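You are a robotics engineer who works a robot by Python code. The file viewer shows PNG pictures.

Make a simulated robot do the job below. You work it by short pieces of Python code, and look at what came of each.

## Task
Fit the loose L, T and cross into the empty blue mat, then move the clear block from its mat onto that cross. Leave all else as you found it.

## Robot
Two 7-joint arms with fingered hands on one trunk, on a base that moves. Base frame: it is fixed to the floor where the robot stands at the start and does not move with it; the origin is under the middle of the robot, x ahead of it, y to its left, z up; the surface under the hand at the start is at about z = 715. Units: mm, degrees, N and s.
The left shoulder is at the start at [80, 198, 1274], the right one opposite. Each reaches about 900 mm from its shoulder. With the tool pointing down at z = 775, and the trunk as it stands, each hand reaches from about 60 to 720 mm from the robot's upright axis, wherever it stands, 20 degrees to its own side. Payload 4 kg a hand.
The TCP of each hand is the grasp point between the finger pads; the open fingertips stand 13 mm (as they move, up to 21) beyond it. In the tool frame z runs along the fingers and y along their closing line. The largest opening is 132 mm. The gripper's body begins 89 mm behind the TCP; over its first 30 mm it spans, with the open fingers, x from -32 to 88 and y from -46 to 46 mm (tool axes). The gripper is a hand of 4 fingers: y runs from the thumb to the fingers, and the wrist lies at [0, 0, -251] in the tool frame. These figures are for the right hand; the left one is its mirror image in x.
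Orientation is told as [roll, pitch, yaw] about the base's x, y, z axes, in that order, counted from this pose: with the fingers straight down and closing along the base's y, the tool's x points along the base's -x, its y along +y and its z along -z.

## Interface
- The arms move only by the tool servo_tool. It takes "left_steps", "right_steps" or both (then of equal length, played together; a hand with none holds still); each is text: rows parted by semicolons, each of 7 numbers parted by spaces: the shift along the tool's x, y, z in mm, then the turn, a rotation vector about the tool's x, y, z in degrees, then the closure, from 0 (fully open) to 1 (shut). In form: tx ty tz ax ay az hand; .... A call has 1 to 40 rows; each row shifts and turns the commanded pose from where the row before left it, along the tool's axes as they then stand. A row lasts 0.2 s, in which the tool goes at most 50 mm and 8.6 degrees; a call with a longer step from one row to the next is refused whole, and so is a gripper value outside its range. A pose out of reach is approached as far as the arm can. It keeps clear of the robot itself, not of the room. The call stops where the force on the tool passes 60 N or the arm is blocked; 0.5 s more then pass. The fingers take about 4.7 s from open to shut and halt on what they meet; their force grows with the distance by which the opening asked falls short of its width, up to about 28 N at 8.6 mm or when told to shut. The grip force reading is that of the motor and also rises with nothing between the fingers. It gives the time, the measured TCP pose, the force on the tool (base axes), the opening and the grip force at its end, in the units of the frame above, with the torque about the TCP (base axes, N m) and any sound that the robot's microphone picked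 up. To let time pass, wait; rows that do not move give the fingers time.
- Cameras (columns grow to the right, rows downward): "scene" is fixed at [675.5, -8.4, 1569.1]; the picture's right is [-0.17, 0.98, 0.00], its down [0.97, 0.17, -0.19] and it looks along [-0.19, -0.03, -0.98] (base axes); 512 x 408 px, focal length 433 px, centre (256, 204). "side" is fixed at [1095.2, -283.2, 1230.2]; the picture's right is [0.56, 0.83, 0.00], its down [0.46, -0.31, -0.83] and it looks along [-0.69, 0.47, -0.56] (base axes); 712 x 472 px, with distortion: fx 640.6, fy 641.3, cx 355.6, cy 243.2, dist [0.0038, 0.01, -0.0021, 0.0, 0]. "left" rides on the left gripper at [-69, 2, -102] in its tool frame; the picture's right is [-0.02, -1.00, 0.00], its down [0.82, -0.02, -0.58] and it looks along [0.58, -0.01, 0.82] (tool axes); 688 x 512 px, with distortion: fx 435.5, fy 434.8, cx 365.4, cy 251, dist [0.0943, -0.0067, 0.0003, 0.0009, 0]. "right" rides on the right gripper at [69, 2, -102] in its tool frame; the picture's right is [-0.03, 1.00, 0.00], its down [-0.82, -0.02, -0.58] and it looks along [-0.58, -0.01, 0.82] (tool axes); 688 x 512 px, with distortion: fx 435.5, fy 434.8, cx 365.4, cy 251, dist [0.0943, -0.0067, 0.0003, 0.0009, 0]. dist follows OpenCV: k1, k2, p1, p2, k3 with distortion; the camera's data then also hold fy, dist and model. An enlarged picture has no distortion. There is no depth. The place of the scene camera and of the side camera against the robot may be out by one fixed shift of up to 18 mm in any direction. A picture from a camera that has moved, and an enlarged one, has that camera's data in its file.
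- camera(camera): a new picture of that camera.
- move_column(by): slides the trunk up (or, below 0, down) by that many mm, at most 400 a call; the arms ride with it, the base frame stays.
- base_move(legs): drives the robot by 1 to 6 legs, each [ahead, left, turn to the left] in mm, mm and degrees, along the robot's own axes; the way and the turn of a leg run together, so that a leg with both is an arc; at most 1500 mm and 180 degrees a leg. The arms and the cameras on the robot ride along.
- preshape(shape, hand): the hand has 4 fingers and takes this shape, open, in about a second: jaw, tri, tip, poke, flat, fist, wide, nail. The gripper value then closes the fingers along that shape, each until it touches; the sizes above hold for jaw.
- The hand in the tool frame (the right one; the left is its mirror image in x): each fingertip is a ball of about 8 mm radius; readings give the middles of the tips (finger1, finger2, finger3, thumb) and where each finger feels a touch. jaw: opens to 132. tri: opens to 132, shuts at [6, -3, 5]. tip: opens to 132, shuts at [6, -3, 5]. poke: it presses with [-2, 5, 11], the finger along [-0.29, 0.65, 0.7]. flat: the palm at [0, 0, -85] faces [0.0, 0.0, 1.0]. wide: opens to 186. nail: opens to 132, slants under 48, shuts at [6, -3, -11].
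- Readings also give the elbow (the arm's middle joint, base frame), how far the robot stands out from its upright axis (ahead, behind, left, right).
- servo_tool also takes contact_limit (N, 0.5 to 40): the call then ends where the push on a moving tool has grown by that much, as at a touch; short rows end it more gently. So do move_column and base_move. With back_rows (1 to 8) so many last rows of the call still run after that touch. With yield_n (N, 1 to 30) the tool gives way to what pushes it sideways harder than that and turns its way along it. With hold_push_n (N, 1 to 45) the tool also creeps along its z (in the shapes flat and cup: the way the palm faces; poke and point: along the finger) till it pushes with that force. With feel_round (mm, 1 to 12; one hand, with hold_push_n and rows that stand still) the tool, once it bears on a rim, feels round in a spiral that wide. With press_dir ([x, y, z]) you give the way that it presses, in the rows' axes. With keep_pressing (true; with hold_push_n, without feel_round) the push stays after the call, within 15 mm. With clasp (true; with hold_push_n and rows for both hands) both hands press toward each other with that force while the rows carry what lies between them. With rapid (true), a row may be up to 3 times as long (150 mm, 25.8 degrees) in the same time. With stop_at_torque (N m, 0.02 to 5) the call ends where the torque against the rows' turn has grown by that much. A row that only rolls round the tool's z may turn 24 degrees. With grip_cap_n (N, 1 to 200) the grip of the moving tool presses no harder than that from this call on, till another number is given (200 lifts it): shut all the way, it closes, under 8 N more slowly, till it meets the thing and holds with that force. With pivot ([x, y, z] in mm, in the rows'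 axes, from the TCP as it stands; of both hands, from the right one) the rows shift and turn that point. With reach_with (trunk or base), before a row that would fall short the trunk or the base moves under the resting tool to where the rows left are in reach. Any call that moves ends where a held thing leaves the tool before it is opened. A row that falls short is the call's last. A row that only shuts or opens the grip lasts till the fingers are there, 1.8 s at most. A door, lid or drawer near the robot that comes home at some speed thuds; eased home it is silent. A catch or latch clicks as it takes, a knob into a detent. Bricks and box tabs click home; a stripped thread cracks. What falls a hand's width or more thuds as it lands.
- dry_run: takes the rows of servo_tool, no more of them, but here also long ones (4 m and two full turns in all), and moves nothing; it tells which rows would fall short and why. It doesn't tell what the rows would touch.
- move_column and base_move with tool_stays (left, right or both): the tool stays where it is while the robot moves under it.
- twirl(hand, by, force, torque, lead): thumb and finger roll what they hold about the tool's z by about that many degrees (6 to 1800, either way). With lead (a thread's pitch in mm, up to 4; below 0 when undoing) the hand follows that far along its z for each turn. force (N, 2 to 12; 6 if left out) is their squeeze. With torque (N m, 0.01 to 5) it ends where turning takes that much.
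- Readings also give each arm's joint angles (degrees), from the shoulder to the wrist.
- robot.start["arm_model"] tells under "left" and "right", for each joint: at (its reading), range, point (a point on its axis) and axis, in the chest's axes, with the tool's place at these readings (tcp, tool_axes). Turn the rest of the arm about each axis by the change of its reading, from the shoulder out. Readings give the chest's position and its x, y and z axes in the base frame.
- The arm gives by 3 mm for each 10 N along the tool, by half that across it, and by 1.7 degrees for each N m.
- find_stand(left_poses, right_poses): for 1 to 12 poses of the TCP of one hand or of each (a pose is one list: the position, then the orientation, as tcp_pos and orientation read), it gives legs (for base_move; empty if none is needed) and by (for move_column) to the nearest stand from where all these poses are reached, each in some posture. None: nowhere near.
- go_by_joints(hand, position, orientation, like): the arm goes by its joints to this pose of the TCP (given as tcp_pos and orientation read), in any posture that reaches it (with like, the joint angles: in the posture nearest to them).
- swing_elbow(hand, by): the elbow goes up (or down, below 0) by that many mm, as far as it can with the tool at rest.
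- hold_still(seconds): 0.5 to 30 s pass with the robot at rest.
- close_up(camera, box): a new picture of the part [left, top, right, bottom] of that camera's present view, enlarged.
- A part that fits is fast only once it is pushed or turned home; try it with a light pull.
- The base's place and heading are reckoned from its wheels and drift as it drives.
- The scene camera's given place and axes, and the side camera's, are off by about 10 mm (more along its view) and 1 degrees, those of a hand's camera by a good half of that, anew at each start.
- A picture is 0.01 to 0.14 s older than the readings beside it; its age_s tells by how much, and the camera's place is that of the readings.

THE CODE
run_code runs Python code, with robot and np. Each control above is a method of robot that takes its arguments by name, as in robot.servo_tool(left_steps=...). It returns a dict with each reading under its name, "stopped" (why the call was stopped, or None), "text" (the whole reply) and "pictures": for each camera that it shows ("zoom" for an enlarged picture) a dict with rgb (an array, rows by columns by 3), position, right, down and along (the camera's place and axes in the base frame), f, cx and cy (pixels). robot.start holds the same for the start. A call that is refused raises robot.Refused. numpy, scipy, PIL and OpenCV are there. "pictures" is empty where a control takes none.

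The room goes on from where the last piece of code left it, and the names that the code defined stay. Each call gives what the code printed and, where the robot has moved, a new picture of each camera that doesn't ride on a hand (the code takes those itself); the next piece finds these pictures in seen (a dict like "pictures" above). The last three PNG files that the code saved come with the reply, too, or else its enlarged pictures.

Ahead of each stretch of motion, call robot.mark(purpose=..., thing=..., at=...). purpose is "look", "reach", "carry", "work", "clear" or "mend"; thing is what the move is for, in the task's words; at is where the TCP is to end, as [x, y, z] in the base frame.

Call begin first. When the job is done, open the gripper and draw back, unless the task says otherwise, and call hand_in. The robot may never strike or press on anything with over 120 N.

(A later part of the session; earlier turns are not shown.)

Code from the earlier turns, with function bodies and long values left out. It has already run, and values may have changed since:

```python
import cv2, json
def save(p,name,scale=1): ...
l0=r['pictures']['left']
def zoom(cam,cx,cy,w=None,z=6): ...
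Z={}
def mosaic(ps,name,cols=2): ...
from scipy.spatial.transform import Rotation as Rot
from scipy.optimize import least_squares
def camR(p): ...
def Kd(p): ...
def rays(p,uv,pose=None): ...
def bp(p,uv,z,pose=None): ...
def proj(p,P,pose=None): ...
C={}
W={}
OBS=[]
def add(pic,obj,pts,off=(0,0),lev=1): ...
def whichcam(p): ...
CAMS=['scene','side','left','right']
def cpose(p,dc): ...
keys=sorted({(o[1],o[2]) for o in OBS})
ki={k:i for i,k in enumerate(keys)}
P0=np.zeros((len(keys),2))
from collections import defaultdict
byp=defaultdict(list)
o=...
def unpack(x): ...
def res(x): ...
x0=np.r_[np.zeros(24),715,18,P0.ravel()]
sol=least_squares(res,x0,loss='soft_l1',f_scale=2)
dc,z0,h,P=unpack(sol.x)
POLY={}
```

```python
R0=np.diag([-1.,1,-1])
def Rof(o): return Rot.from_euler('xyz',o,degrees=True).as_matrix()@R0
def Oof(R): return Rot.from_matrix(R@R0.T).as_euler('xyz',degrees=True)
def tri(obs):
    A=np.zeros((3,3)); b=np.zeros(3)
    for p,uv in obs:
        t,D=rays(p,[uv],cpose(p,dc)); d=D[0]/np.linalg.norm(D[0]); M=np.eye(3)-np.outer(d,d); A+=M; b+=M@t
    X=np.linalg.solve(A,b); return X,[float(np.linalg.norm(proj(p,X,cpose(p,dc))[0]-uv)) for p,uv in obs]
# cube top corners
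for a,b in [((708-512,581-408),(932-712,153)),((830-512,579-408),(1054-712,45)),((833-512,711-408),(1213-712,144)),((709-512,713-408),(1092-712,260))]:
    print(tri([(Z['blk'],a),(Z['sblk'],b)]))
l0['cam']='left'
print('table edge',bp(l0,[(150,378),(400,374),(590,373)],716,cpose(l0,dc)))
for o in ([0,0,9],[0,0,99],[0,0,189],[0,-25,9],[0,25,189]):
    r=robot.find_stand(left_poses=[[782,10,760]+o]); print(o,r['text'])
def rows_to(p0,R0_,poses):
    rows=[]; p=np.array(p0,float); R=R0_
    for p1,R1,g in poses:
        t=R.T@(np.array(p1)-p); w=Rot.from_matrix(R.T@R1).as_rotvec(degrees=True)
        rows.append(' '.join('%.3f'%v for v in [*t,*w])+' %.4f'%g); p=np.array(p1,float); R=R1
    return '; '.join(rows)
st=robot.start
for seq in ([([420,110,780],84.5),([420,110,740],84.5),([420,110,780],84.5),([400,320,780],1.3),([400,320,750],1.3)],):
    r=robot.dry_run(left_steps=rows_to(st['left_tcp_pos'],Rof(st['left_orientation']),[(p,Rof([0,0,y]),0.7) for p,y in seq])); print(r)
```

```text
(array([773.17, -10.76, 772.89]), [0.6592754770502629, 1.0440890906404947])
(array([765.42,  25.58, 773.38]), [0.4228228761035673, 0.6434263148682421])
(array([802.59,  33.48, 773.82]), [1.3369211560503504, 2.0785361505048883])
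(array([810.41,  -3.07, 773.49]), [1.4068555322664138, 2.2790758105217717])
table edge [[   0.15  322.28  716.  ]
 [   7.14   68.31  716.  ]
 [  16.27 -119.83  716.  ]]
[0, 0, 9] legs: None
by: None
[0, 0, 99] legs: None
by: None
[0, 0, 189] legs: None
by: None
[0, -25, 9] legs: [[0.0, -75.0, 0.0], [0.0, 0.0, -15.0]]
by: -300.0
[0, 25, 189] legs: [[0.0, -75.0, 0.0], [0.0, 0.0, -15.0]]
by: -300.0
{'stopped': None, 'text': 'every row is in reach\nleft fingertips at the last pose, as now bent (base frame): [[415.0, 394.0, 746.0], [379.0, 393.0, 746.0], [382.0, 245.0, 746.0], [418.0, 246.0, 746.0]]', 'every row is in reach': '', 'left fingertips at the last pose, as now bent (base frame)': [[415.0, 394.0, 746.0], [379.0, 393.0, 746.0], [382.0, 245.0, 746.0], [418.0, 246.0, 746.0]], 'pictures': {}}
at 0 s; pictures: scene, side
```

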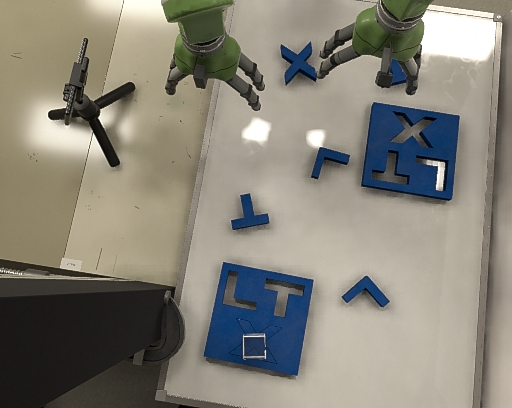

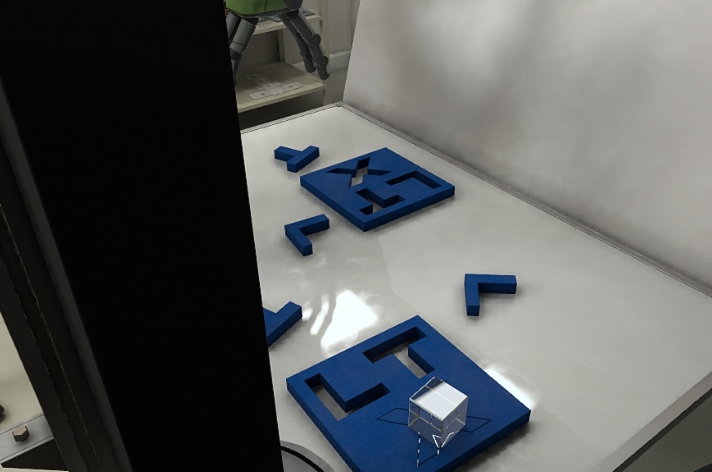

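```python
from scipy.ndimage import map_coordinates, gaussian_filter1d
from scipy.sparse import lil_matrix
def Rz(a): return Rot.from_euler('z',a,degrees=True).as_matrix()
def inpoly(Q,P):
    x,y=Q[:,0][:,None],Q[:,1][:,None]; a=P; b=np.roll(P,-1,0)
    c=((a[:,1]>y)!=(b[:,1]>y))&(x<(b[:,0]-a[:,0])*(y-a[:,1])/(b[:,1]-a[:,1]+1e-12)+a[:,0])
    return c.sum(1)%2==1
# shapes in local frames (origin on the bottom face); polygons are clockwise seen from above
def tolocal(P,c,a): return (P-c)@Rz(a)[:2,:2]
cA=POLY['A'].mean(0)
SH={'M':np.array([[-90,-90],[-90,90],[90,90],[90,-90.]])}
for k in ('hX','hT','hL'): SH[k]=tolocal(POLY[k],cA,1.33)
SH['L']=tolocal(POLY['L1'],POLY['L1'].mean(0),84.6); SH['T']=tolocal(POLY['T1'],POLY['T1'].mean(0),25.4); SH['X']=tolocal(POLY['X'],POLY['X'].mean(0),107.5)
POSE={'A':np.array([*cA,1.33]),'B':np.array([*POLY['B'].mean(0),180.]),'L1':np.array([*POLY['L1'].mean(0),84.6]),'L2':np.array([*POLY['L2'].mean(0),51.1]),
      'T1':np.array([*POLY['T1'].mean(0),25.4]),'T2':np.array([*POLY['T2'].mean(0),21.6]),'X':np.array([*POLY['X'].mean(0),107.5])}
def loops(ob): return [('M',1),('hX',-1),('hT',-1),('hL',-1)] if ob[0] in 'AB' else [(ob[0],1)]
S={'z0':np.array([z0]),'h':np.array([h])}
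for c in CAMS: S['c_'+c]=dc[c].copy()
for k in SH: S['s_'+k]=SH[k].ravel().copy()
for k in POSE: S['p_'+k]=POSE[k].copy()
def opose(S,ob):
    p=S['p_'+ob]
    if len(p)==3: return Rz(p[2]),np.array([p[0],p[1],S['z0'][0]])
    return Rot.from_euler('xyz',[p[4],p[5],p[2]],degrees=True).as_matrix(),np.array([p[0],p[1],p[3]])
def ppose(S,p):
    R=camR(p); d=S['c_'+p['cam']]
    if 'view' in p: d=d+S['v_'+p['view']]
    return R@Rot.from_rotvec(np.radians(d[3:6])).as_matrix(), np.array(p['position'],float)+R@d[:3]
def occluded(S,Pw,cam,objs):
    occ=np.zeros(len(Pw),bool); h=S['h'][0]
    for ob in objs:
        R,t=opose(S,ob); P=(Pw-t)@R; c=(cam-t)@R; D=c-P; D/=np.linalg.norm(D,axis=1)[:,None]
        for s in np.r_[0.6,1.2,2:45:1.0]:
            Q=P+D*s; m=(Q[:,2]>0.05)&(Q[:,2]<h-0.05)&~occ&(np.abs(Q[:,:2]).max(1)<95)
            if not m.any(): continue
            ins=np.zeros(m.sum(),bool)
            for k,sg in loops(ob): ins^=inpoly(Q[m],S['s_'+k].reshape(-1,2))
            occ[np.where(m)[0][ins]]=True
    return occ
def samples(S,p,ob,objs,step=2.5):
    pose=ppose(S,p); R,t=opose(S,ob); h=S['h'][0]; out=[]
    for k,sg in loops(ob):
        V=S['s_'+k].reshape(-1,2); n=len(V)
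        for i in range(n):
            a,b=V[i],V[(i+1)%n]; Ln=np.linalg.norm(b-a); e=(b-a)/Ln; nrm=sg*np.array([-e[1],e[0],0])
            m=max(2,int((Ln-4)/(step*(2 if k=='M' else 1))))
            for s in np.linspace(2/Ln,1-2/Ln,m):
                for lev in (0,1):
                    Pw=R@np.r_[a+(b-a)*s,h*lev]+t; v=pose[1]-Pw; v/=np.linalg.norm(v); fc=(R@nrm)@v
                    if lev==0 and fc<0.0: continue
                    out.append((k,i,s,lev,Pw,R@np.r_[e,0],R@nrm,fc))
    if not out: return []
    Pw=np.array([o[4] for o in out]); ok=~occluded(S,Pw,pose[1],objs)
    Qc=(Pw-pose[1])@pose[0]; ok&=(Qc[:,2]>20)&(np.hypot(Qc[:,0],Qc[:,1])<1.15*Qc[:,2])
    for a,b,rad in p.get('caps',[]):
        for s in np.linspace(0,1,12):
            c=a+(b-a)*s; D=Pw-pose[1]; Ln=np.linalg.norm(D,axis=1); D=D/Ln[:,None]; tt=np.clip(D@(c-pose[1]),0,Ln)
            ok&=np.linalg.norm(pose[1]+D*tt[:,None]-c,axis=1)>rad
    uv=proj(p,Pw,pose); ut=proj(p,Pw+np.array([o[5] for o in out])*0.1,pose)-uv; ut/=np.linalg.norm(ut,axis=1)[:,None]
    un=np.c_[-ut[:,1],ut[:,0]]; sg=np.sign(((proj(p,Pw+np.array([o[6] for o in out])*0.1,pose)-uv)*un).sum(1)); un*=sg[:,None]
    oth=proj(p,Pw+np.array([R[:,2]*h*(1-2*o[3]) for o in out]),pose); wd=np.abs(((oth-uv)*un).sum(1))
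    H,Wd=p['rgb'].shape[:2]; ok&=(uv[:,0]>8)&(uv[:,0]<Wd-8)&(uv[:,1]>8)&(uv[:,1]<H-8)
    return [dict(ob=ob,k=o[0],i=o[1],s=o[2],lev=o[3],uv=uv[j],un=un[j],ut=ut[j],crease=(o[3]==1 and o[7]>0),wd=wd[j]) for j,o in enumerate(out) if ok[j]]
def isblue(c): return c[2]>1.45*c[0]+3
def measure(S,p,objs,rng=4,only=None):
    im=p['rgb'].astype(float); res=[]; ts=np.arange(-rng-3,rng+3.01,0.5)
    for ob in (only or objs):
        for q in samples(S,p,ob,objs):
            if q['crease'] and q['wd']<rng+5: continue
            G=q['uv'][None,None]-0.5+ts[:,None,None]*q['un']+np.arange(-2,3)[None,:,None]*q['ut']
            pr=np.stack([map_coordinates(im[...,c],[G[...,1],G[...,0]],order=1,mode='nearest').mean(1) for c in range(3)],1)
            if q['crease']: g=-gaussian_filter1d(pr[:,2],2.5,order=1,mode='nearest'); thr=0.7
            else: g=gaussian_filter1d(pr[:,0]*0.5+pr[:,1]*0.5,1.5,order=1,mode='nearest'); thr=2.5
            j=6+np.argmax(g[6:-6]); w=0.35 if q['crease'] else 1.
            if g[j]<thr and not q['crease']:
                g=np.abs(gaussian_filter1d(pr[:,2],1.5,order=1,mode='nearest')); j=6+np.argmax(g[6:-6]); thr=1.5; w=0.6
            if g[j]<thr or j in(6,len(g)-7): continue
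            if not isblue(pr[j-6]): continue
            if q['crease'] and not isblue(pr[j+6]): continue
            d=ts[j]+0.5*0.5*(g[j-1]-g[j+1])/(g[j-1]-2*g[j]+g[j+1]-1e-9)
            q['m']=q['uv']+d*q['un']; q['w']=w; q['d']=d; res.append(q)
    return res
def pack(ms):
    g=defaultdict(list)
    for q in ms: g[(q['ob'],q['k'])].append(q)
    return [(ob,k,*[np.array([q[a] for q in v]) for a in ('i','s','lev','m','un','w')]) for (ob,k),v in g.items()]
def eres(S,p,pk):
    pose=ppose(S,p); out=[]
    for ob,k,i,s,lev,m,un,w in pk:
        R,t=opose(S,ob); V=S['s_'+k].reshape(-1,2); Q=V[i]*(1-s[:,None])+V[(i+1)%len(V)]*s[:,None]
        out.append(((proj(p,np.c_[Q,lev*S['h'][0]]@R.T+t,pose)-m)*un).sum(1)*w)
    return np.concatenate(out) if out else np.zeros(0)
def prior(S,k,Sref):
    v=S[k]
    if k[:2]=='c_': s=(12,0.7) if k in('c_scene','c_side') else (3.5,0.45); return np.r_[v[:3]/s[0],v[3:]/s[1]]
    if k[:2]=='v_': return np.r_[v[:3]/0.25,v[3:]/0.08]
    if k=='z0': return (v-715)/5
    if k[:2]=='s_': return (v-SH[k[2:]].ravel())/1.5
    return (v-Sref[k])/30
def fit(S,data,free,sig=1.0,iters=6):
    Sref={k:v.copy() for k,v in S.items()}; off=np.cumsum([0]+[len(S[k]) for k in free]); N=off[-1]
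    for it in range(iters):
        Hs=np.zeros((N,N)); g=np.zeros(N); allr=[]
        for p,pk in data:
            if not pk: continue
            dep={'z0','h','c_'+p['cam'],'v_'+p.get('view','')}|{'p_'+a[0] for a in pk}|{'s_'+a[1] for a in pk}
            r=eres(S,p,pk); allr.append(r); cols=[]; J=[]
            for n,k in enumerate(free):
                if k not in dep: continue
                for j in range(len(S[k])):
                    S[k][j]+=1e-3; J.append((eres(S,p,pk)-r)/1e-3); S[k][j]-=1e-3; cols.append(off[n]+j)
            if not cols: continue
            J=np.array(J).T; c=max(0.7,2.0*np.median(np.abs(r))); w=1/(1+(r/c)**2)/sig**2
            Hs[np.ix_(cols,cols)]+=J.T@(J*w[:,None]); g[cols]+=J.T@(w*r)
        for n,k in enumerate(free):
            r=prior(S,k,Sref); S[k]+=1e-3; d=(prior(S,k,Sref)-r)/1e-3; S[k]-=1e-3
            ii=np.arange(off[n],off[n+1]); Hs[ii,ii]+=d*d; g[ii]+=d*r
        dx=-np.linalg.solve(Hs,g)
        for n,k in enumerate(free): S[k]+=dx[off[n]:off[n+1]]
    sd=np.sqrt(np.diag(np.linalg.inv(Hs)))
    return {k:sd[off[n]:off[n+1]] for n,k in enumerate(free)},[ (len(r),round(float(np.median(np.abs(r))),2)) for r in allr]
def overlay(S,p,objs,ms=None,sc=1):
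    im=cv2.resize(p['rgb'],None,fx=sc,fy=sc,interpolation=cv2.INTER_CUBIC).copy()
    for ob in objs:
        for q in samples(S,p,ob,objs,step=1.5): cv2.circle(im,tuple(int(v) for v in (q['uv']*sc-0.5)*16),12,(255,60,60),-1,cv2.LINE_AA,4)
    for q in ms or []: cv2.circle(im,tuple(int(v) for v in (q['m']*sc-0.5)*16),12,(60,255,60),-1,cv2.LINE_AA,4)
    return im
ALL=['A','B','L1','L2','T1','T2','X']
use={'X':['X'],'L1':['L1','A'],'T2':['T2'],'L2':['L2'],'hX':['A'],'hT':['A'],'hL':['A'],'bL':['B'],'bT':['B'],'lT1':['T1'],'lX':['X'],'lhX':['A','T1'],'rT2':['T2'],'sT1':['T1','A'],'sL1':['L1','A'],'sL2':['L2'],'sA':['A','L1','T1'],'cA':['A'],'cB':['B'],'sB':['B'],'rB':['B']}
import time; t0=time.time()
for rng in (4,3):
    DATA=[(Z[k],pack([q for q in measure(S,Z[k],v,rng) if not(q['ob']=='B' and q['k']=='hX')])) for k,v in use.items()]
    sd,rr=fit(S,DATA,[k for k in S if k!='s_M'],iters=4)
print(time.time()-t0,rr)
for k in S:
    if k[:2]!='s_': print(k,S[k],sd[k])
for k in SH: print(k,(S['s_'+k].reshape(-1,2)).T)
mosaic([overlay(S,Z[k],use[k]) for k in ('lX','lhX','sA','lT1')],'m1.png')
```

```text
4.419037103652954 [(173, 0.1), (169, 0.08), (95, 0.15), (107, 0.15), (291, 0.07), (354, 0.09), (327, 0.1), (184, 0.21), (167, 0.15), (142, 0.19), (175, 0.08), (314, 0.1), (119, 0.13), (245, 0.17), (196, 0.15), (134, 0.11), (733, 0.1), (574, 0.06), (330, 0.09), (430, 0.1), (349, 0.12)]
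z0 [717.08] [2.15]
h [16.67] [0.03]
c_scene [  4.8   -2.75 -17.75  -0.4   -0.43  -0.96] [2.7  2.4  2.17 0.04 0.06 0.24]
c_side [-0.95 -5.29 -0.51 -0.18 -0.53  0.84] [3.96 2.26 2.38 0.01 0.2  0.14]
c_left [ 3.42 -4.04  4.49  0.46 -0.61  0.27] [2.34 2.33 2.23 0.07 0.15 0.2 ]
c_right [ 2.93  1.26 -2.84  0.14  0.22 -0.14] [2.36 2.31 2.24 0.03 0.15 0.2 ]
p_A [348.29 254.41   1.34] [2.61 2.34 0.25]
p_B [735.94  11.31 179.95] [2.34 2.8  0.25]
p_L1 [407.51  91.63  84.71] [2.46 2.42 0.94]
p_L2 [655.61 205.32  51.14] [2.59 2.69 0.94]
p_T1 [179.51 200.56  25.36] [2.57 2.54 0.87]
p_T2 [541.95 -48.33  21.68] [2.39 2.5  0.87]
p_X [199.52  -7.93 107.44] [2.38 2.49 0.67]
M [[-90. -90.  90.  90.]
 [-90.  90.  90. -90.]]
hX [[-76.74 -76.54 -54.79 -76.67 -76.58 -43.25 -10.07  -9.91 -31.44  -9.88  -9.94 -43.13]
 [-49.32 -23.21  -1.97  19.47  45.27  14.62  43.94  17.8   -2.06 -22.02 -47.85 -18.54]]
hT [[  8.33   8.31  55.16  55.22  75.23  75.35  55.22  55.18]
 [-47.89 -25.8  -25.75   1.32   1.53 -75.02 -75.   -47.91]]
hL [[10.35 10.29 76.3  76.31 26.44 26.48]
 [ 9.97 75.75 75.79 56.15 56.15  9.82]]
L [[-26.18  38.07  38.05 -11.74 -11.86 -26.34]
 [ 27.47  27.32   9.36   9.5  -36.85 -36.79]]
T [[-39.58 -39.57   6.94   6.92  25.66  25.72   7.     6.92]
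 [-10.34  10.29  10.32  37.44  37.45 -37.43 -37.43 -10.31]]
X [[-32.96  -0.11  32.37  32.53  10.35  32.83  32.95   0.06 -32.35 -32.52 -10.36 -32.79]
 [ 45.33  15.42  44.6   20.88   0.11 -20.4  -44.19 -15.46 -45.71 -22.08  -0.05  21.56]]
at 0 s; pictures: m1.png
```

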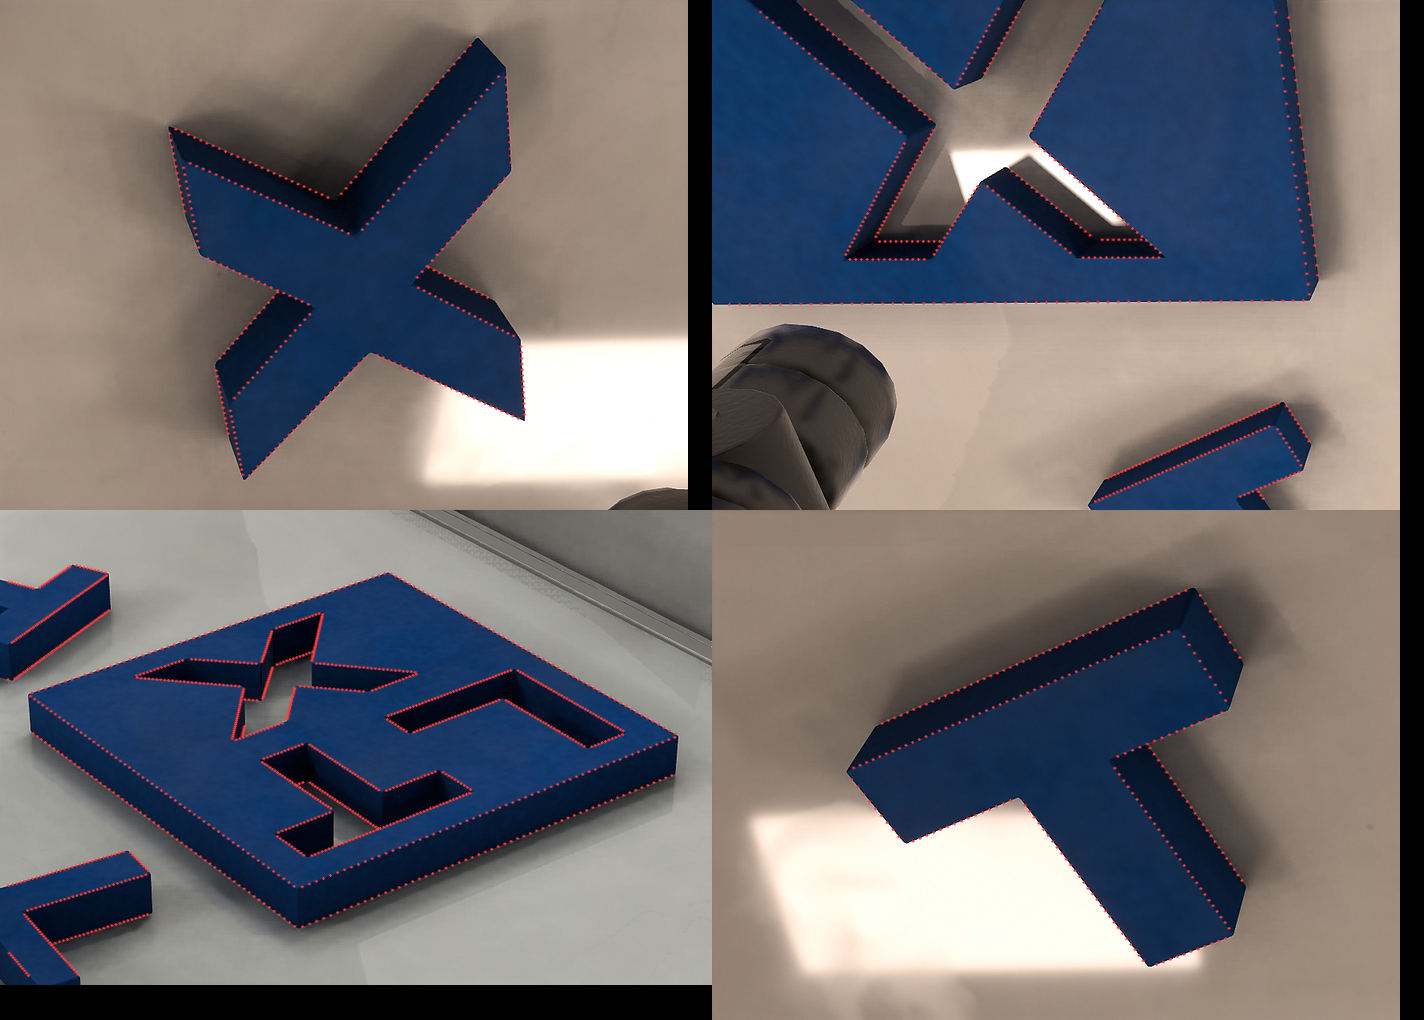

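```python
def tipsW(r,hand='left'):
    return np.array(r[hand+'_fingertips'])@Rof(r[hand+'_orientation']).T+np.array(r[hand+'_tcp_pos'])
def drawballs(im,p,S,Cs,rad=8,sc=1,col=(255,255,0)):
    pose=ppose(S,p)
    for c in Cs:
        v=c-pose[1]; v/=np.linalg.norm(v); a=np.cross(v,[0.3,0.2,1]); a/=np.linalg.norm(a); b=np.cross(v,a)
        th=np.linspace(0,2*np.pi,48); uv=proj(p,c+rad*(np.cos(th)[:,None]*a+np.sin(th)[:,None]*b),pose)
        for u in uv:
            if np.abs(u).max()<5000: cv2.circle(im,tuple(int(x) for x in (u*sc-0.5)*16),10,col,-1,cv2.LINE_AA,4)
    return im
nom=np.array([[-18,74,5],[18,74,5],[18,-74,5],[-18,-74,5.]])
TL=nom@Rof(st['left_orientation']).T+st['left_tcp_pos']; TR=nom@Rof(st['right_orientation']).T+st['right_tcp_pos']
ps=[zoom('side',312,60),zoom('scene',335,60),zoom('scene',250,90),zoom('scene',405,75),zoom('left',70,240,z=2.5),zoom('left',630,240,z=2.5)]
for p,c in zip(ps,['side','scene','scene','scene','left','left']): p['cam']=c
TIPP=ps
mosaic([drawballs(p['rgb'].copy(),p,S,np.r_[TL,TR]) for p in ps],'m1.png')
```

```text
at 0 s; pictures: m1.png
```

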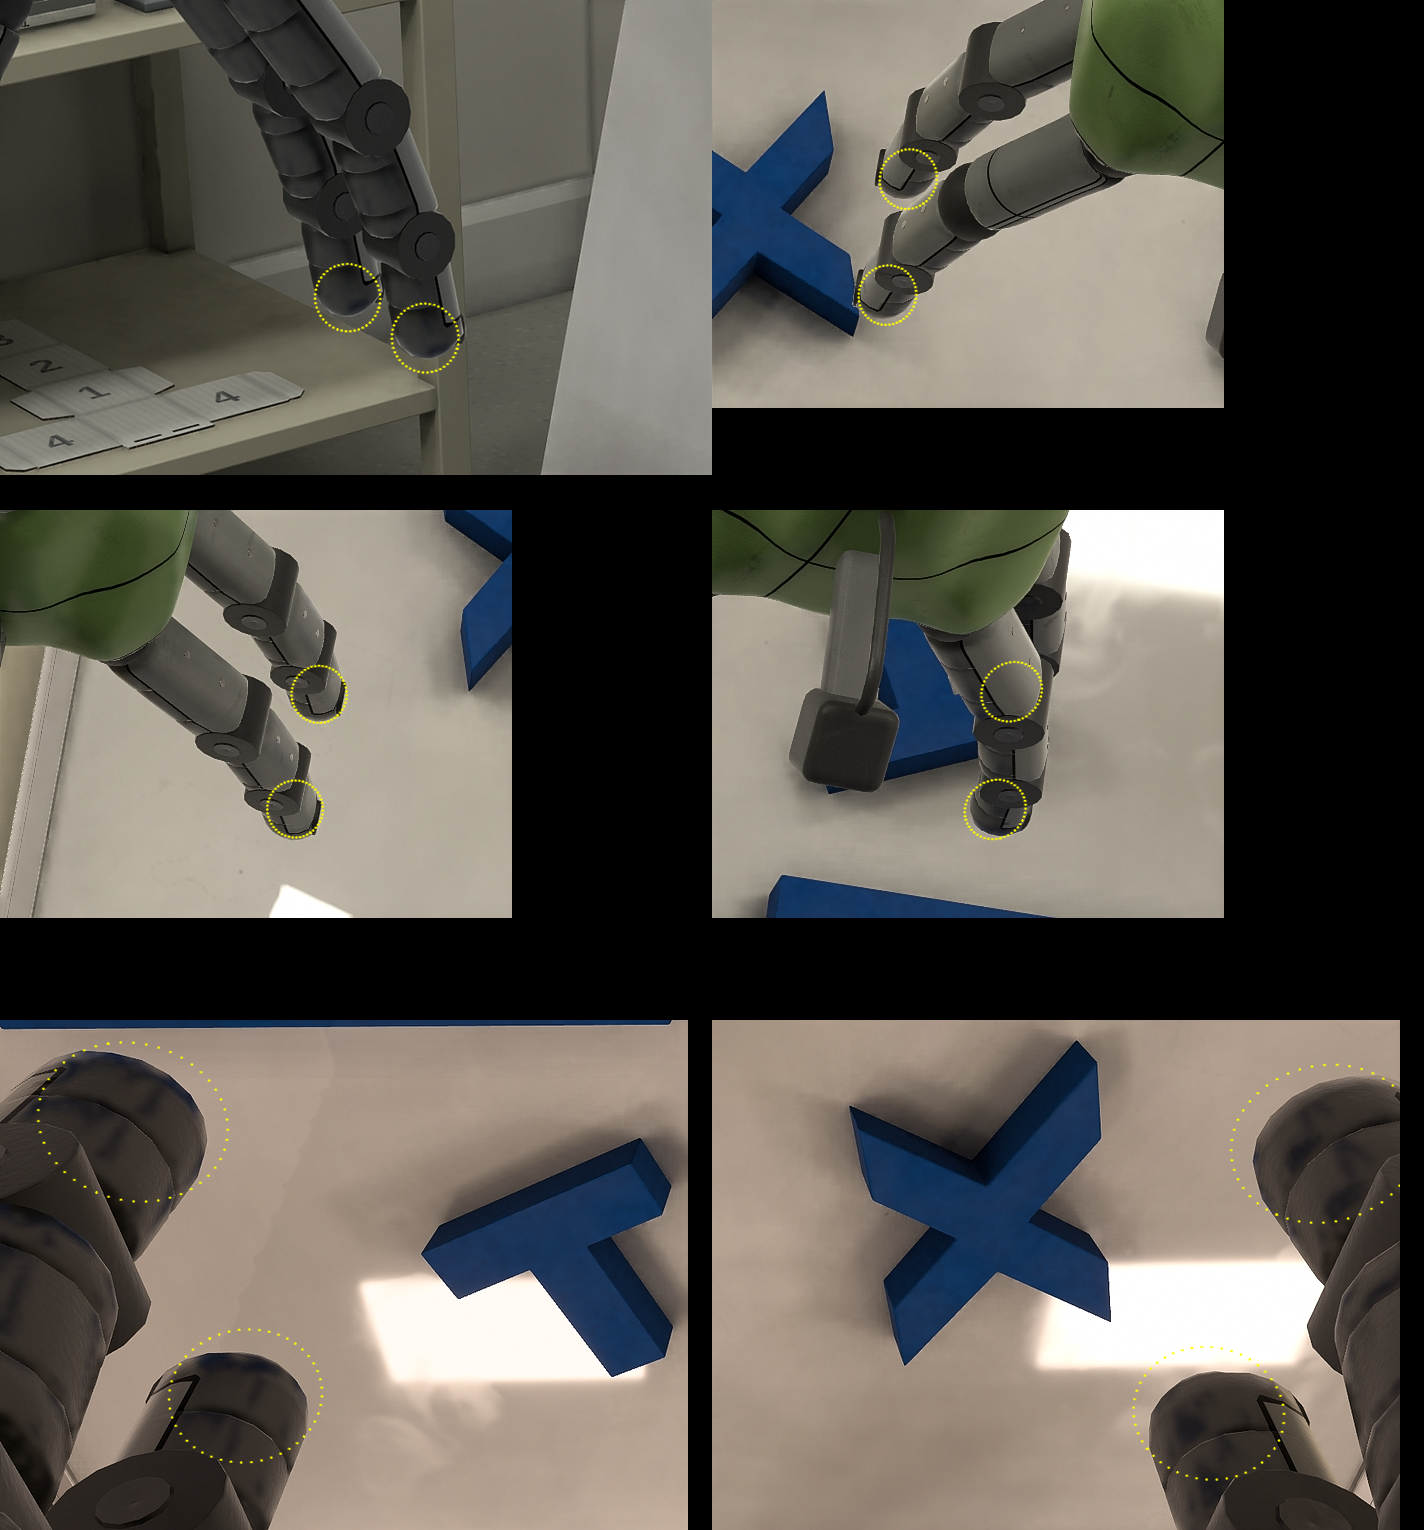

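```python
from scipy.spatial.transform import Slerp
from scipy.interpolate import BSpline
cur=dict(robot.start)
def show(r,hand='left'):
    for k in r:
        if k in('text','pictures'): continue
        if k.startswith('right' if hand=='left' else 'left'): continue
        if k in('chest axes','stands out'): continue
        print(' ',k,r[k])
def curve(pts,n=400):
    pts=np.array(pts,float); k=min(2,len(pts)-1); m=len(pts)
    t=np.r_[[0]*k,np.linspace(0,1,m-k+1),[1]*k]; P=BSpline(t,pts,k)(np.linspace(0,1,n))
    s=np.r_[0,np.cumsum(np.linalg.norm(np.diff(P,axis=0),axis=1))]+np.arange(n)*1e-9
    return lambda u: np.array([np.interp(u*s[-1],s,P[:,i]) for i in range(3)])
def ease(u): u=np.clip(u,0,1); return u*u*(3-2*u)
def plan(p1,o1,g1,n,via=(),g0=None,hand='left',rs=(0,1),gs=(0,1),o0=None,start=None):
    s=start or cur; p0=np.array(s[hand+'_tcp_pos'],float); oo=np.array(s[hand+'_orientation'],float)
    if o0 is not None: oo[2]+=360*round((o0-oo[2])/360)
    f=curve([p0,*via,p1]); g0=g1 if g0 is None else g0; poses=[]
    for i in range(1,n+1):
        u=i/n; o=oo+(np.array(o1,float)-oo)*ease((u-rs[0])/(rs[1]-rs[0]))
        poses.append((f(ease(u)),Rof(o),g0+(g1-g0)*float(np.clip((u-gs[0])/(gs[1]-gs[0]),0,1))))
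    return poses
def rowsof(poses,hand='left'): return rows_to(cur[hand+'_tcp_pos'],Rof(cur[hand+'_orientation']),poses)
def dry(poses,hand='left'):
    r=robot.dry_run(**{hand+'_steps':rowsof(poses,hand)}); print('DRY',r['text'].split('\n'+hand+' fingertips')[0]); return 'every row is in reach' in r['text']
def go(poses,hand='left',quiet=False,**kw):
    r=robot.servo_tool(**{hand+'_steps':rowsof(poses,hand)},**kw); cur.update(r)
    if not quiet: show(r,hand)
    return r
def G(gap): return 1-gap/132
def wpt(ob,xy): R,t=opose(S,ob); return (R@np.r_[xy,0]+t)[:2]
gL=wpt('L1',[16.2,18.4]); print(gL)
ps=plan([*gL,775],[0,0,S['p_L1'][2]],G(34),18,via=[[gL[0]-15,gL[1],850]],g0=0.04)
if dry(ps):
    robot.mark(purpose='reach',thing='loose L',at=[float(gL[0]),float(gL[1]),737.])
    r=go(ps); print(list(r['pictures']))
```

```text
[390.69 109.46]
DRY every row is in reach
  stopped None
  t 4.8
  left_tcp_pos [389.7, 109.5, 775.4]
  left_orientation [0.2, -0.2, 84.4]
  left_ft_force [0.5, -0.2, 0.4]
  left_wrist_torque [0.01, -0.01, -0.04]
  left_finger_gap 33.4
  left_gripper_force 0.2
  left_shape jaw
  left_fingertips [[-17.9, 24.8, 4.4], [17.0, 24.9, 5.0], [18.2, -23.7, 5.6], [-17.8, -24.6, 5.4]]
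  left_joint angles [-16.1, -24.5, 43.5, 87.9, 128.3, 136.7, -41.1]
  left_elbow [97.8, 191.0, 974.4]
  left joints allow a turn about the tool's z of [140.0, -220.0]
  trunk travel left (down, up) [-684.0, 156.0]
  robot x, y, heading [1.4, 1.1, -0.1]
  chest position [1.0, 1.8, 1271.7]
[]
at 5 s; pictures: scene, side
```

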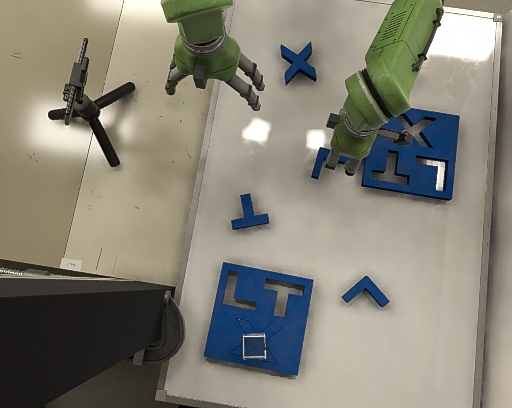

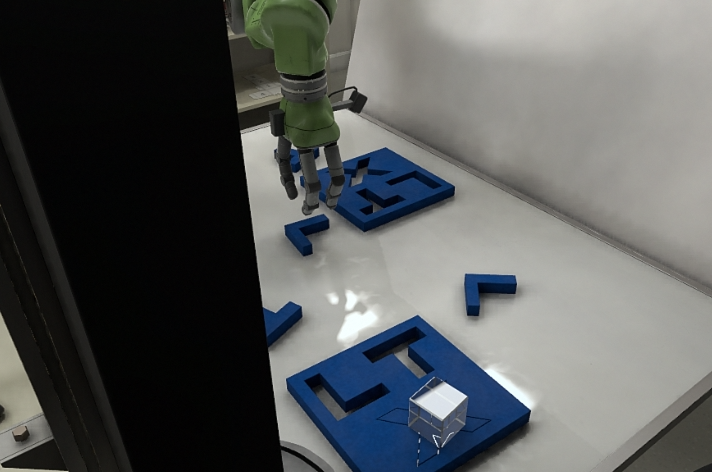

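```python
def caps(r,hand='left'):
    R=Rof(r[hand+'_orientation']); p=np.array(r[hand+'_tcp_pos']); out=[]
    for t in np.array(r[hand+'_fingertips']):
        sg=np.sign(t[1]); k=np.array([t[0],sg*(0.55*abs(t[1])+20),-35]); b=np.array([t[0],sg*30,-85])
        out+=[(R@t+p,R@k+p,12.),(R@k+p,R@b+p,14.)]
    return out
NV=[0]
def newview():
    NV[0]+=1; v=str(NV[0]); S['v_'+v]=np.zeros(6); return v
def zat(cam,P,z=6,view=None,base=None):
    b=base or dict(robot.start['pictures'][cam],cam=cam)
    uv=proj(b,P,ppose(S,b))[0]; p=zoom(cam,uv[0],uv[1],z=z); p['cam']=cam; p['caps']=caps(cur)
    if view: p['view']=view
    return p
def hand(view):
    r=robot.camera(camera='left'); p=r['pictures']['left']; p['cam']='left'; p['view']=view; p['caps']=caps(cur); return p
for k in ('lT1','lX','lhX'): Z[k]['view']='l0'
for k in ('rT2','rB'): Z[k]['view']='r0'
S['v_l0']=np.zeros(6); S['v_r0']=np.zeros(6)
v=newview(); Z['h1']=hand(v); Z['h1z']=zat('left',[*wpt('L1',[5,5]),730],z=1.8,view=v,base=Z['h1'])
Z['s1']=zat('side',[*gL,755],z=5); Z['c1']=zat('scene',[*gL,750])
print({a:b for a,b in Z['h1'].items() if a not in('rgb','caps')})
mosaic([drawballs(overlay(S,Z[k],['L1','T2']),Z[k],S,tipsW(cur)) for k in ('h1','h1z','s1','c1')],'m1.png')
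```

```text
{'position': array([394.7, 177.6, 876.9]), 'right': array([ 1.  , -0.07, -0.  ]), 'down': array([-0.06, -0.82,  0.57]), 'along': array([-0.04, -0.57, -0.82]), 'f': 435.5, 'cx': 365.4, 'cy': 251.0, 'fy': 434.8, 'dist': array([ 0.09, -0.01,  0.  ,  0.  ,  0.  ]), 'model': 'radial', 'age_s': 0.031, 'cam': 'left', 'view': '1'}
at 5 s; pictures: m1.png
```

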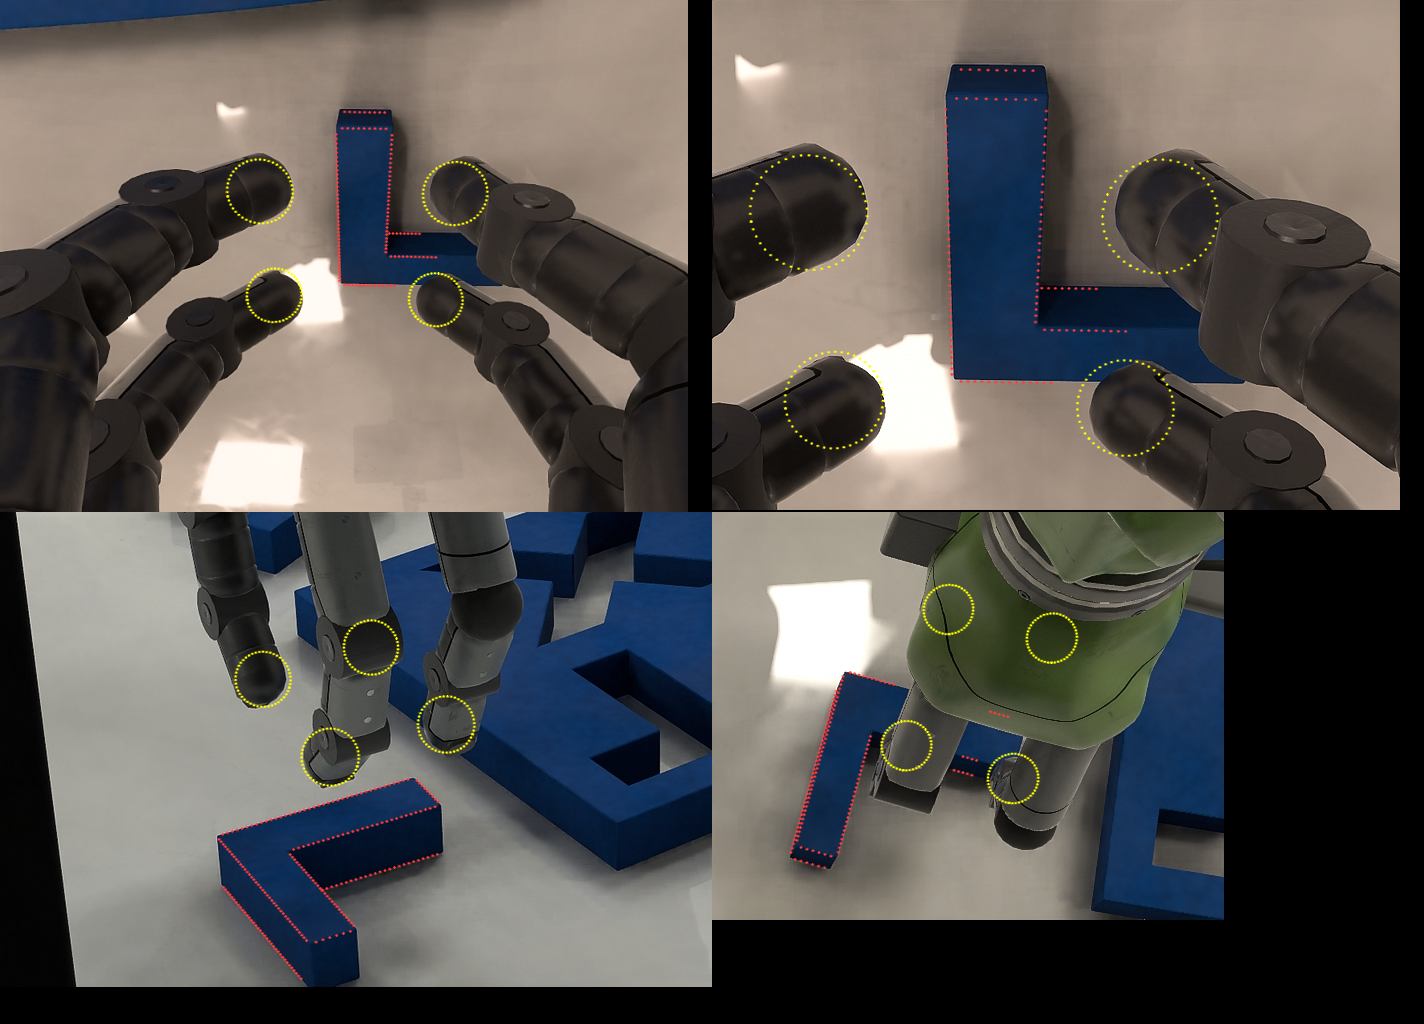

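```python
for rng in (8,3):
    D1=[(Z['h1'],pack(measure(S,Z['h1'],['L1','A'],rng))),(Z['h1z'],pack(measure(S,Z['h1z'],['L1'],rng)))]
    sd,rr=fit(S,DATA+D1,[k for k in S if k[:2]!='s_'],iters=5)
print(rr)
for k in S:
    if k[:2]!='s_': print(k,S[k],sd[k])
def nomtips(r,gap=None):
    y=(gap if gap is not None else r['left_finger_gap'])/2+8
    return np.array([[-18,y,5],[18,y,5],[18,-y,5],[-18,-y,5.]])@Rof(r['left_orientation']).T+r['left_tcp_pos']
mosaic([drawballs(overlay(S,Z[k],['L1']),Z[k],S,nomtips(cur,34),rad=7.5) for k in ('h1z','s1')]+[drawballs(p['rgb'].copy(),p,S,TL,rad=7.5) for p in TIPP[4:]],'m1.png')
print(wpt('L1',[16.2,18.4]))
```

```text
[(173, 0.1), (169, 0.07), (95, 0.15), (107, 0.15), (291, 0.07), (354, 0.09), (327, 0.1), (184, 0.21), (167, 0.15), (142, 0.19), (175, 0.08), (314, 0.09), (119, 0.14), (245, 0.18), (196, 0.15), (134, 0.11), (733, 0.1), (574, 0.06), (330, 0.09), (430, 0.1), (349, 0.12), (87, 0.17), (74, 0.32)]
z0 [717.19] [2.15]
h [16.67] [0.02]
c_scene [  5.86  -3.01 -17.77  -0.4   -0.44  -1.  ] [1.36 1.12 2.13 0.03 0.05 0.23]
c_side [-0.08 -5.9   0.21 -0.18 -0.56  0.83] [3.58 1.81 1.28 0.01 0.2  0.13]
c_left [ 2.68 -3.77  4.87  0.48 -0.63  0.3 ] [0.4  1.3  1.78 0.09 0.16 0.2 ]
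c_right [ 3.65  1.02 -3.13  0.14  0.23 -0.16] [0.52 1.63 1.91 0.08 0.16 0.2 ]
p_A [347.73 255.17   1.38] [0.54 0.35 0.24]
p_B [735.5   12.31 179.99] [0.69 1.65 0.24]
p_L1 [407.04  92.46  84.72] [0.44 0.43 0.24]
p_L2 [655.06 206.26  51.18] [0.42 1.33 0.25]
p_T1 [178.98 201.23  25.39] [0.41 0.77 0.24]
p_T2 [541.55 -47.44  21.71] [0.91 0.89 0.24]
p_X [199.11  -7.23 107.48] [0.77 0.7  0.24]
v_l0 [ 0.02  0.12 -0.18 -0.02  0.02 -0.06] [0.25 0.24 0.22 0.07 0.08 0.07]
v_r0 [ 0.02  0.01 -0.02  0.    0.01 -0.  ] [0.25 0.25 0.25 0.08 0.08 0.08]
v_1 [-0.   -0.14  0.21  0.04 -0.04  0.07] [0.25 0.24 0.22 0.07 0.08 0.07]
[390.21 110.28]
at 5 s; pictures: m1.png
```

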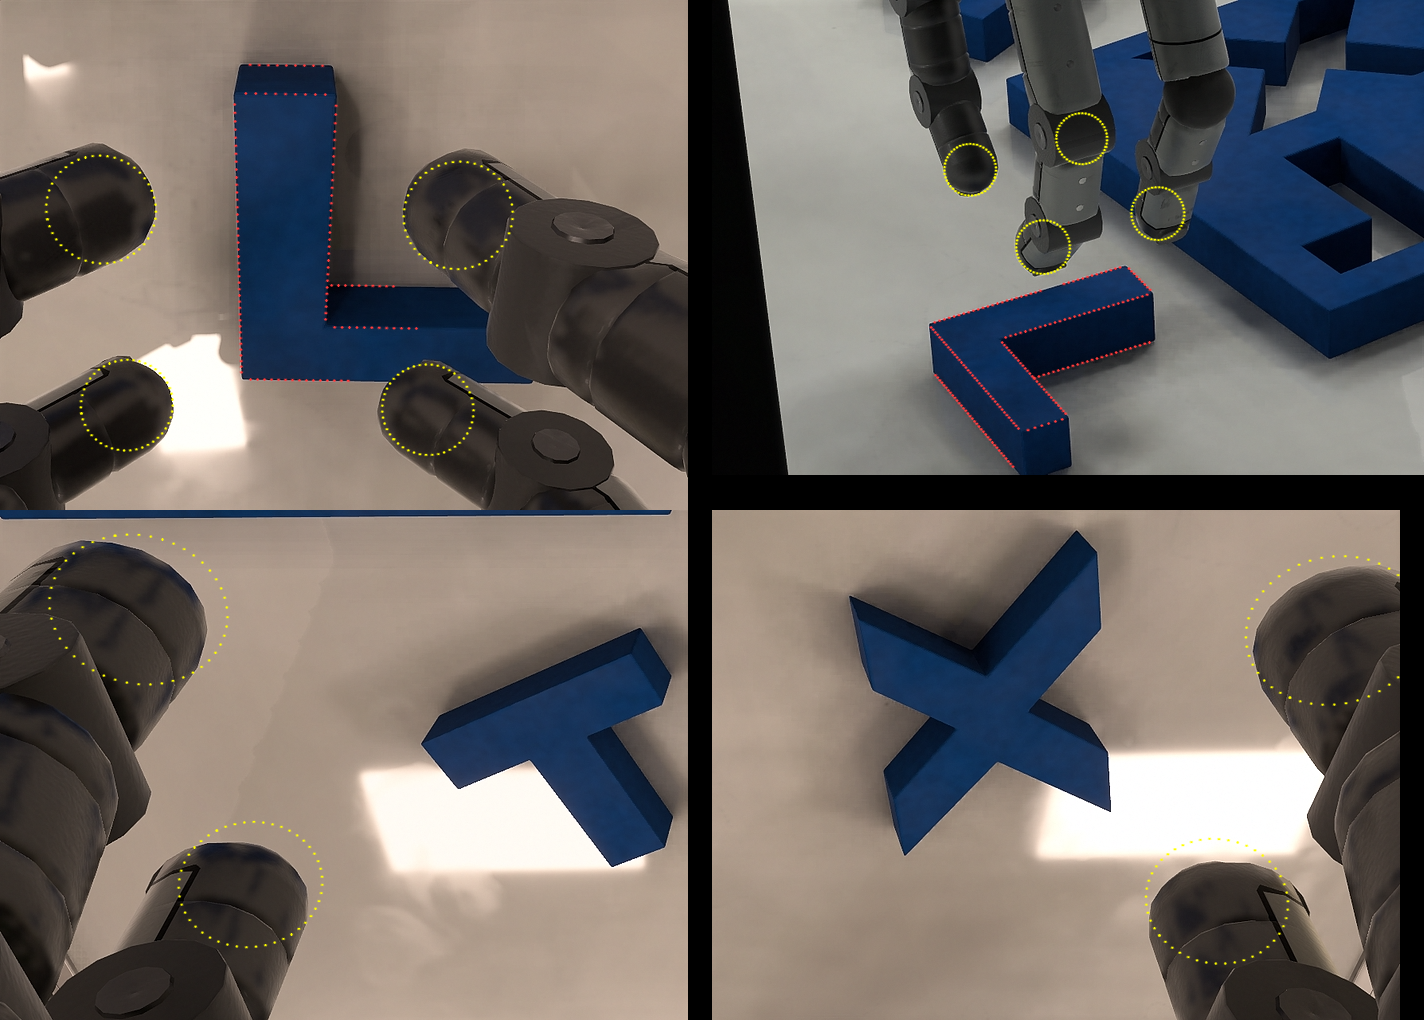

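```python
gL=wpt('L1',[16.4,18.4])
robot.mark(purpose='reach',thing='loose L',at=[float(gL[0]),float(gL[1]),733.2])
r=go(plan([*gL,733.2],[0,0,S['p_L1'][2]],G(28),6,g0=G(34)))
v=newview(); Z['h2']=hand(v); Z['h2z']=zat('left',[*wpt('L1',[8,12]),730],z=1.6,view=v,base=Z['h2'])
Z['s2']=zat('side',[*gL,735],z=6)
mosaic([drawballs(overlay(S,Z[k],['L1']),Z[k],S,nomtips(cur,28)) for k in ('h2z','s2')],'m1.png')
```

```text
stopped None
  t 6.5
  left_tcp_pos [388.2, 109.1, 732.7]
  left_orientation [-0.4, 0.2, 84.9]
  left_ft_force [0.0, 0.6, -0.7]
  left_wrist_torque [-0.05, -0.01, 0.0]
  left_finger_gap 27.3
  left_gripper_force 0.1
  left_shape jaw
  left_fingertips [[-18.1, 20.7, 5.0], [18.6, 20.7, 4.4], [17.6, -21.7, 4.7], [-17.7, -20.3, 4.7]]
  left_joint angles [-15.8, -21.7, 35.5, 87.4, 135.9, 125.7, -33.5]
  left_elbow [89.8, 193.6, 962.9]
  left joints allow a turn about the tool's z of [140.0, -210.0]
  trunk travel left (down, up) [-684.0, 156.0]
  robot x, y, heading [1.4, 1.1, -0.1]
  chest position [1.0, 1.8, 1271.7]
at 6 s; pictures: scene, side, m1.png
```

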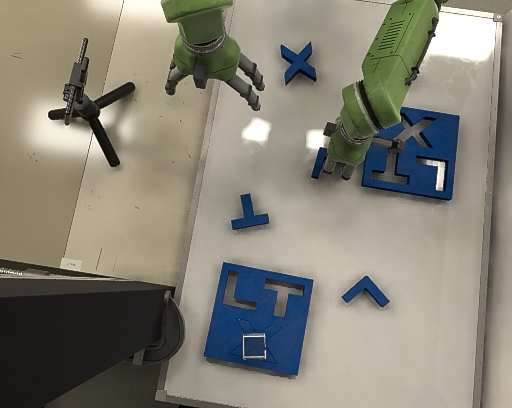

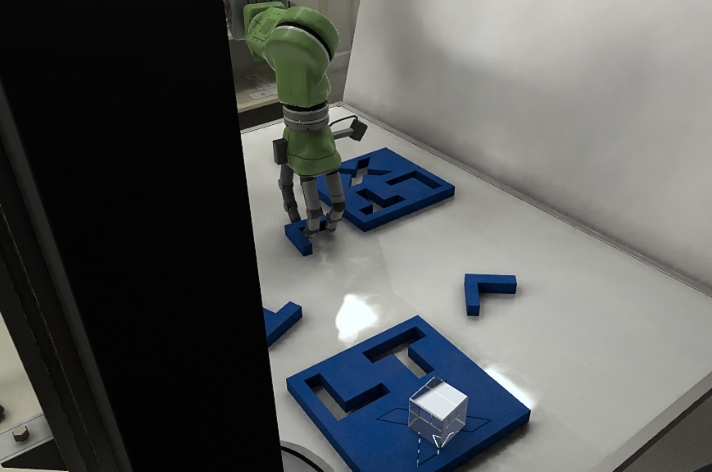

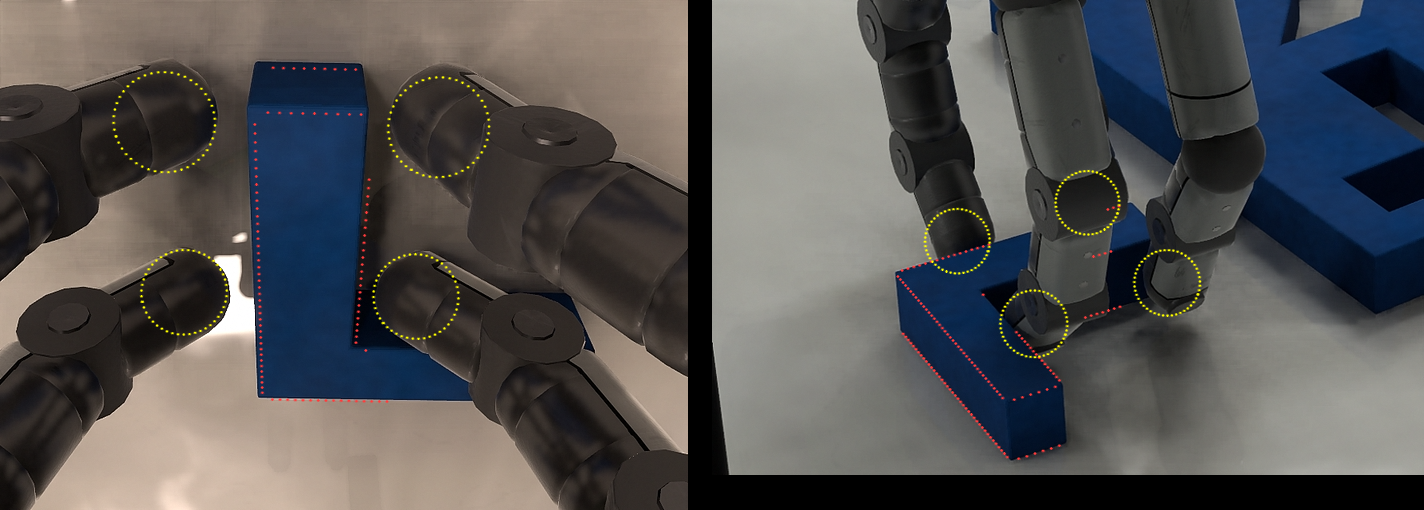

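```python
# camera mount (nominal) in the tool frame
Rt=Rof(cur['left_orientation']); RC=Rt.T@camR(Z['h2']); TC=Rt.T@(Z['h2']['position']-cur['left_tcp_pos']); print(RC,TC)
def ppose(S,p):
    R=camR(p); t=np.array(p['position'],float)
    if 'view' in p:
        v=S['v_'+p['view']]; tcp=t-R@RC.T@TC; dR=Rot.from_rotvec(np.radians(v[3:])).as_matrix()
        t=tcp+dR@(t-tcp)+v[:3]; R=dR@R
    d=S['c_'+p['cam']]
    return R@Rot.from_rotvec(np.radians(d[3:6])).as_matrix(), t+R@d[:3]
def truetool(S,p):
    R=camR(p); t=np.array(p['position'],float); v=S['v_'+p['view']]
    return Rot.from_rotvec(np.radians(v[3:])).as_matrix()@R@RC.T, t-R@RC.T@TC+v[:3]
def prior(S,k,Sref):
    v=S[k]
    if k[:2]=='c_': s=(12,0.7) if k in('c_scene','c_side') else (4,0.5); return np.r_[v[:3]/s[0],v[3:]/s[1]]
    if k[:2]=='v_': return np.r_[v[:3]/0.7,v[3:]/0.2]
    if k=='z0': return (v-716)/1.
    if k[:2]=='s_': return (v-SH[k[2:]].ravel())/1.5
    return (v-Sref[k])/30
for k in S:
    if k[:2]=='v_': S[k][:]=0
for rng in (10,3):
    D1=[(Z['h1'],pack(measure(S,Z['h1'],['L1','A'],rng))),(Z['h1z'],pack(measure(S,Z['h1z'],['L1'],rng))),(Z['h2z'],pack(measure(S,Z['h2z'],['L1'],rng)))]
    sd,rr=fit(S,DATA+D1,[k for k in S if k[:2]!='s_'],iters=5,sig=0.6)
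print(rr[-3:])
for k in S:
    if k[:2] in('v_','z0') or k in('c_left','p_A','p_L1'): print(k,S[k],sd[k])
for k in ('h1','h2'):
    R,t=truetool(S,Z[k]); Ro,to=opose(S,'L1'); print(k,t,Oof(R),'in L',Ro.T@(t-to))
```

```text
[[-0.03  0.82  0.58]
 [-1.   -0.02 -0.01]
 [ 0.   -0.58  0.82]] [ -70.38    0.88 -102.25]
[(88, 0.16), (75, 0.24), (59, 0.08)]
z0 [716.19] [0.94]
c_left [ 2.61 -4.15  6.38  0.41 -0.65  0.38] [0.71 0.86 0.91 0.14 0.2  0.24]
p_A [347.16 255.29   1.38] [0.79 0.63 0.26]
p_L1 [406.49  92.58  84.69] [0.68 0.69 0.26]
v_l0 [ 0.06 -0.08  0.64  0.04 -0.05  0.15] [0.69 0.69 0.41 0.15 0.14 0.12]
v_r0 [-0.04  0.11  0.06  0.    0.02  0.03] [0.69 0.69 0.69 0.19 0.18 0.19]
v_1 [-0.46  0.74 -0.36 -0.03  0.02 -0.15] [0.5  0.5  0.42 0.16 0.17 0.12]
v_2 [ 0.46 -0.8  -0.51  0.02  0.   -0.11] [0.5  0.5  0.42 0.16 0.18 0.12]
h1 [388.46 108.53 774.06] [-0.04 -0.16 84.3 ] in L [14.21 19.43 57.87]
h2 [388.66 108.3  732.19] [-0.4   0.18 84.79] in L [14.   19.2  16.01]
at 6 s; pictures: none, as the robot has not moved
```

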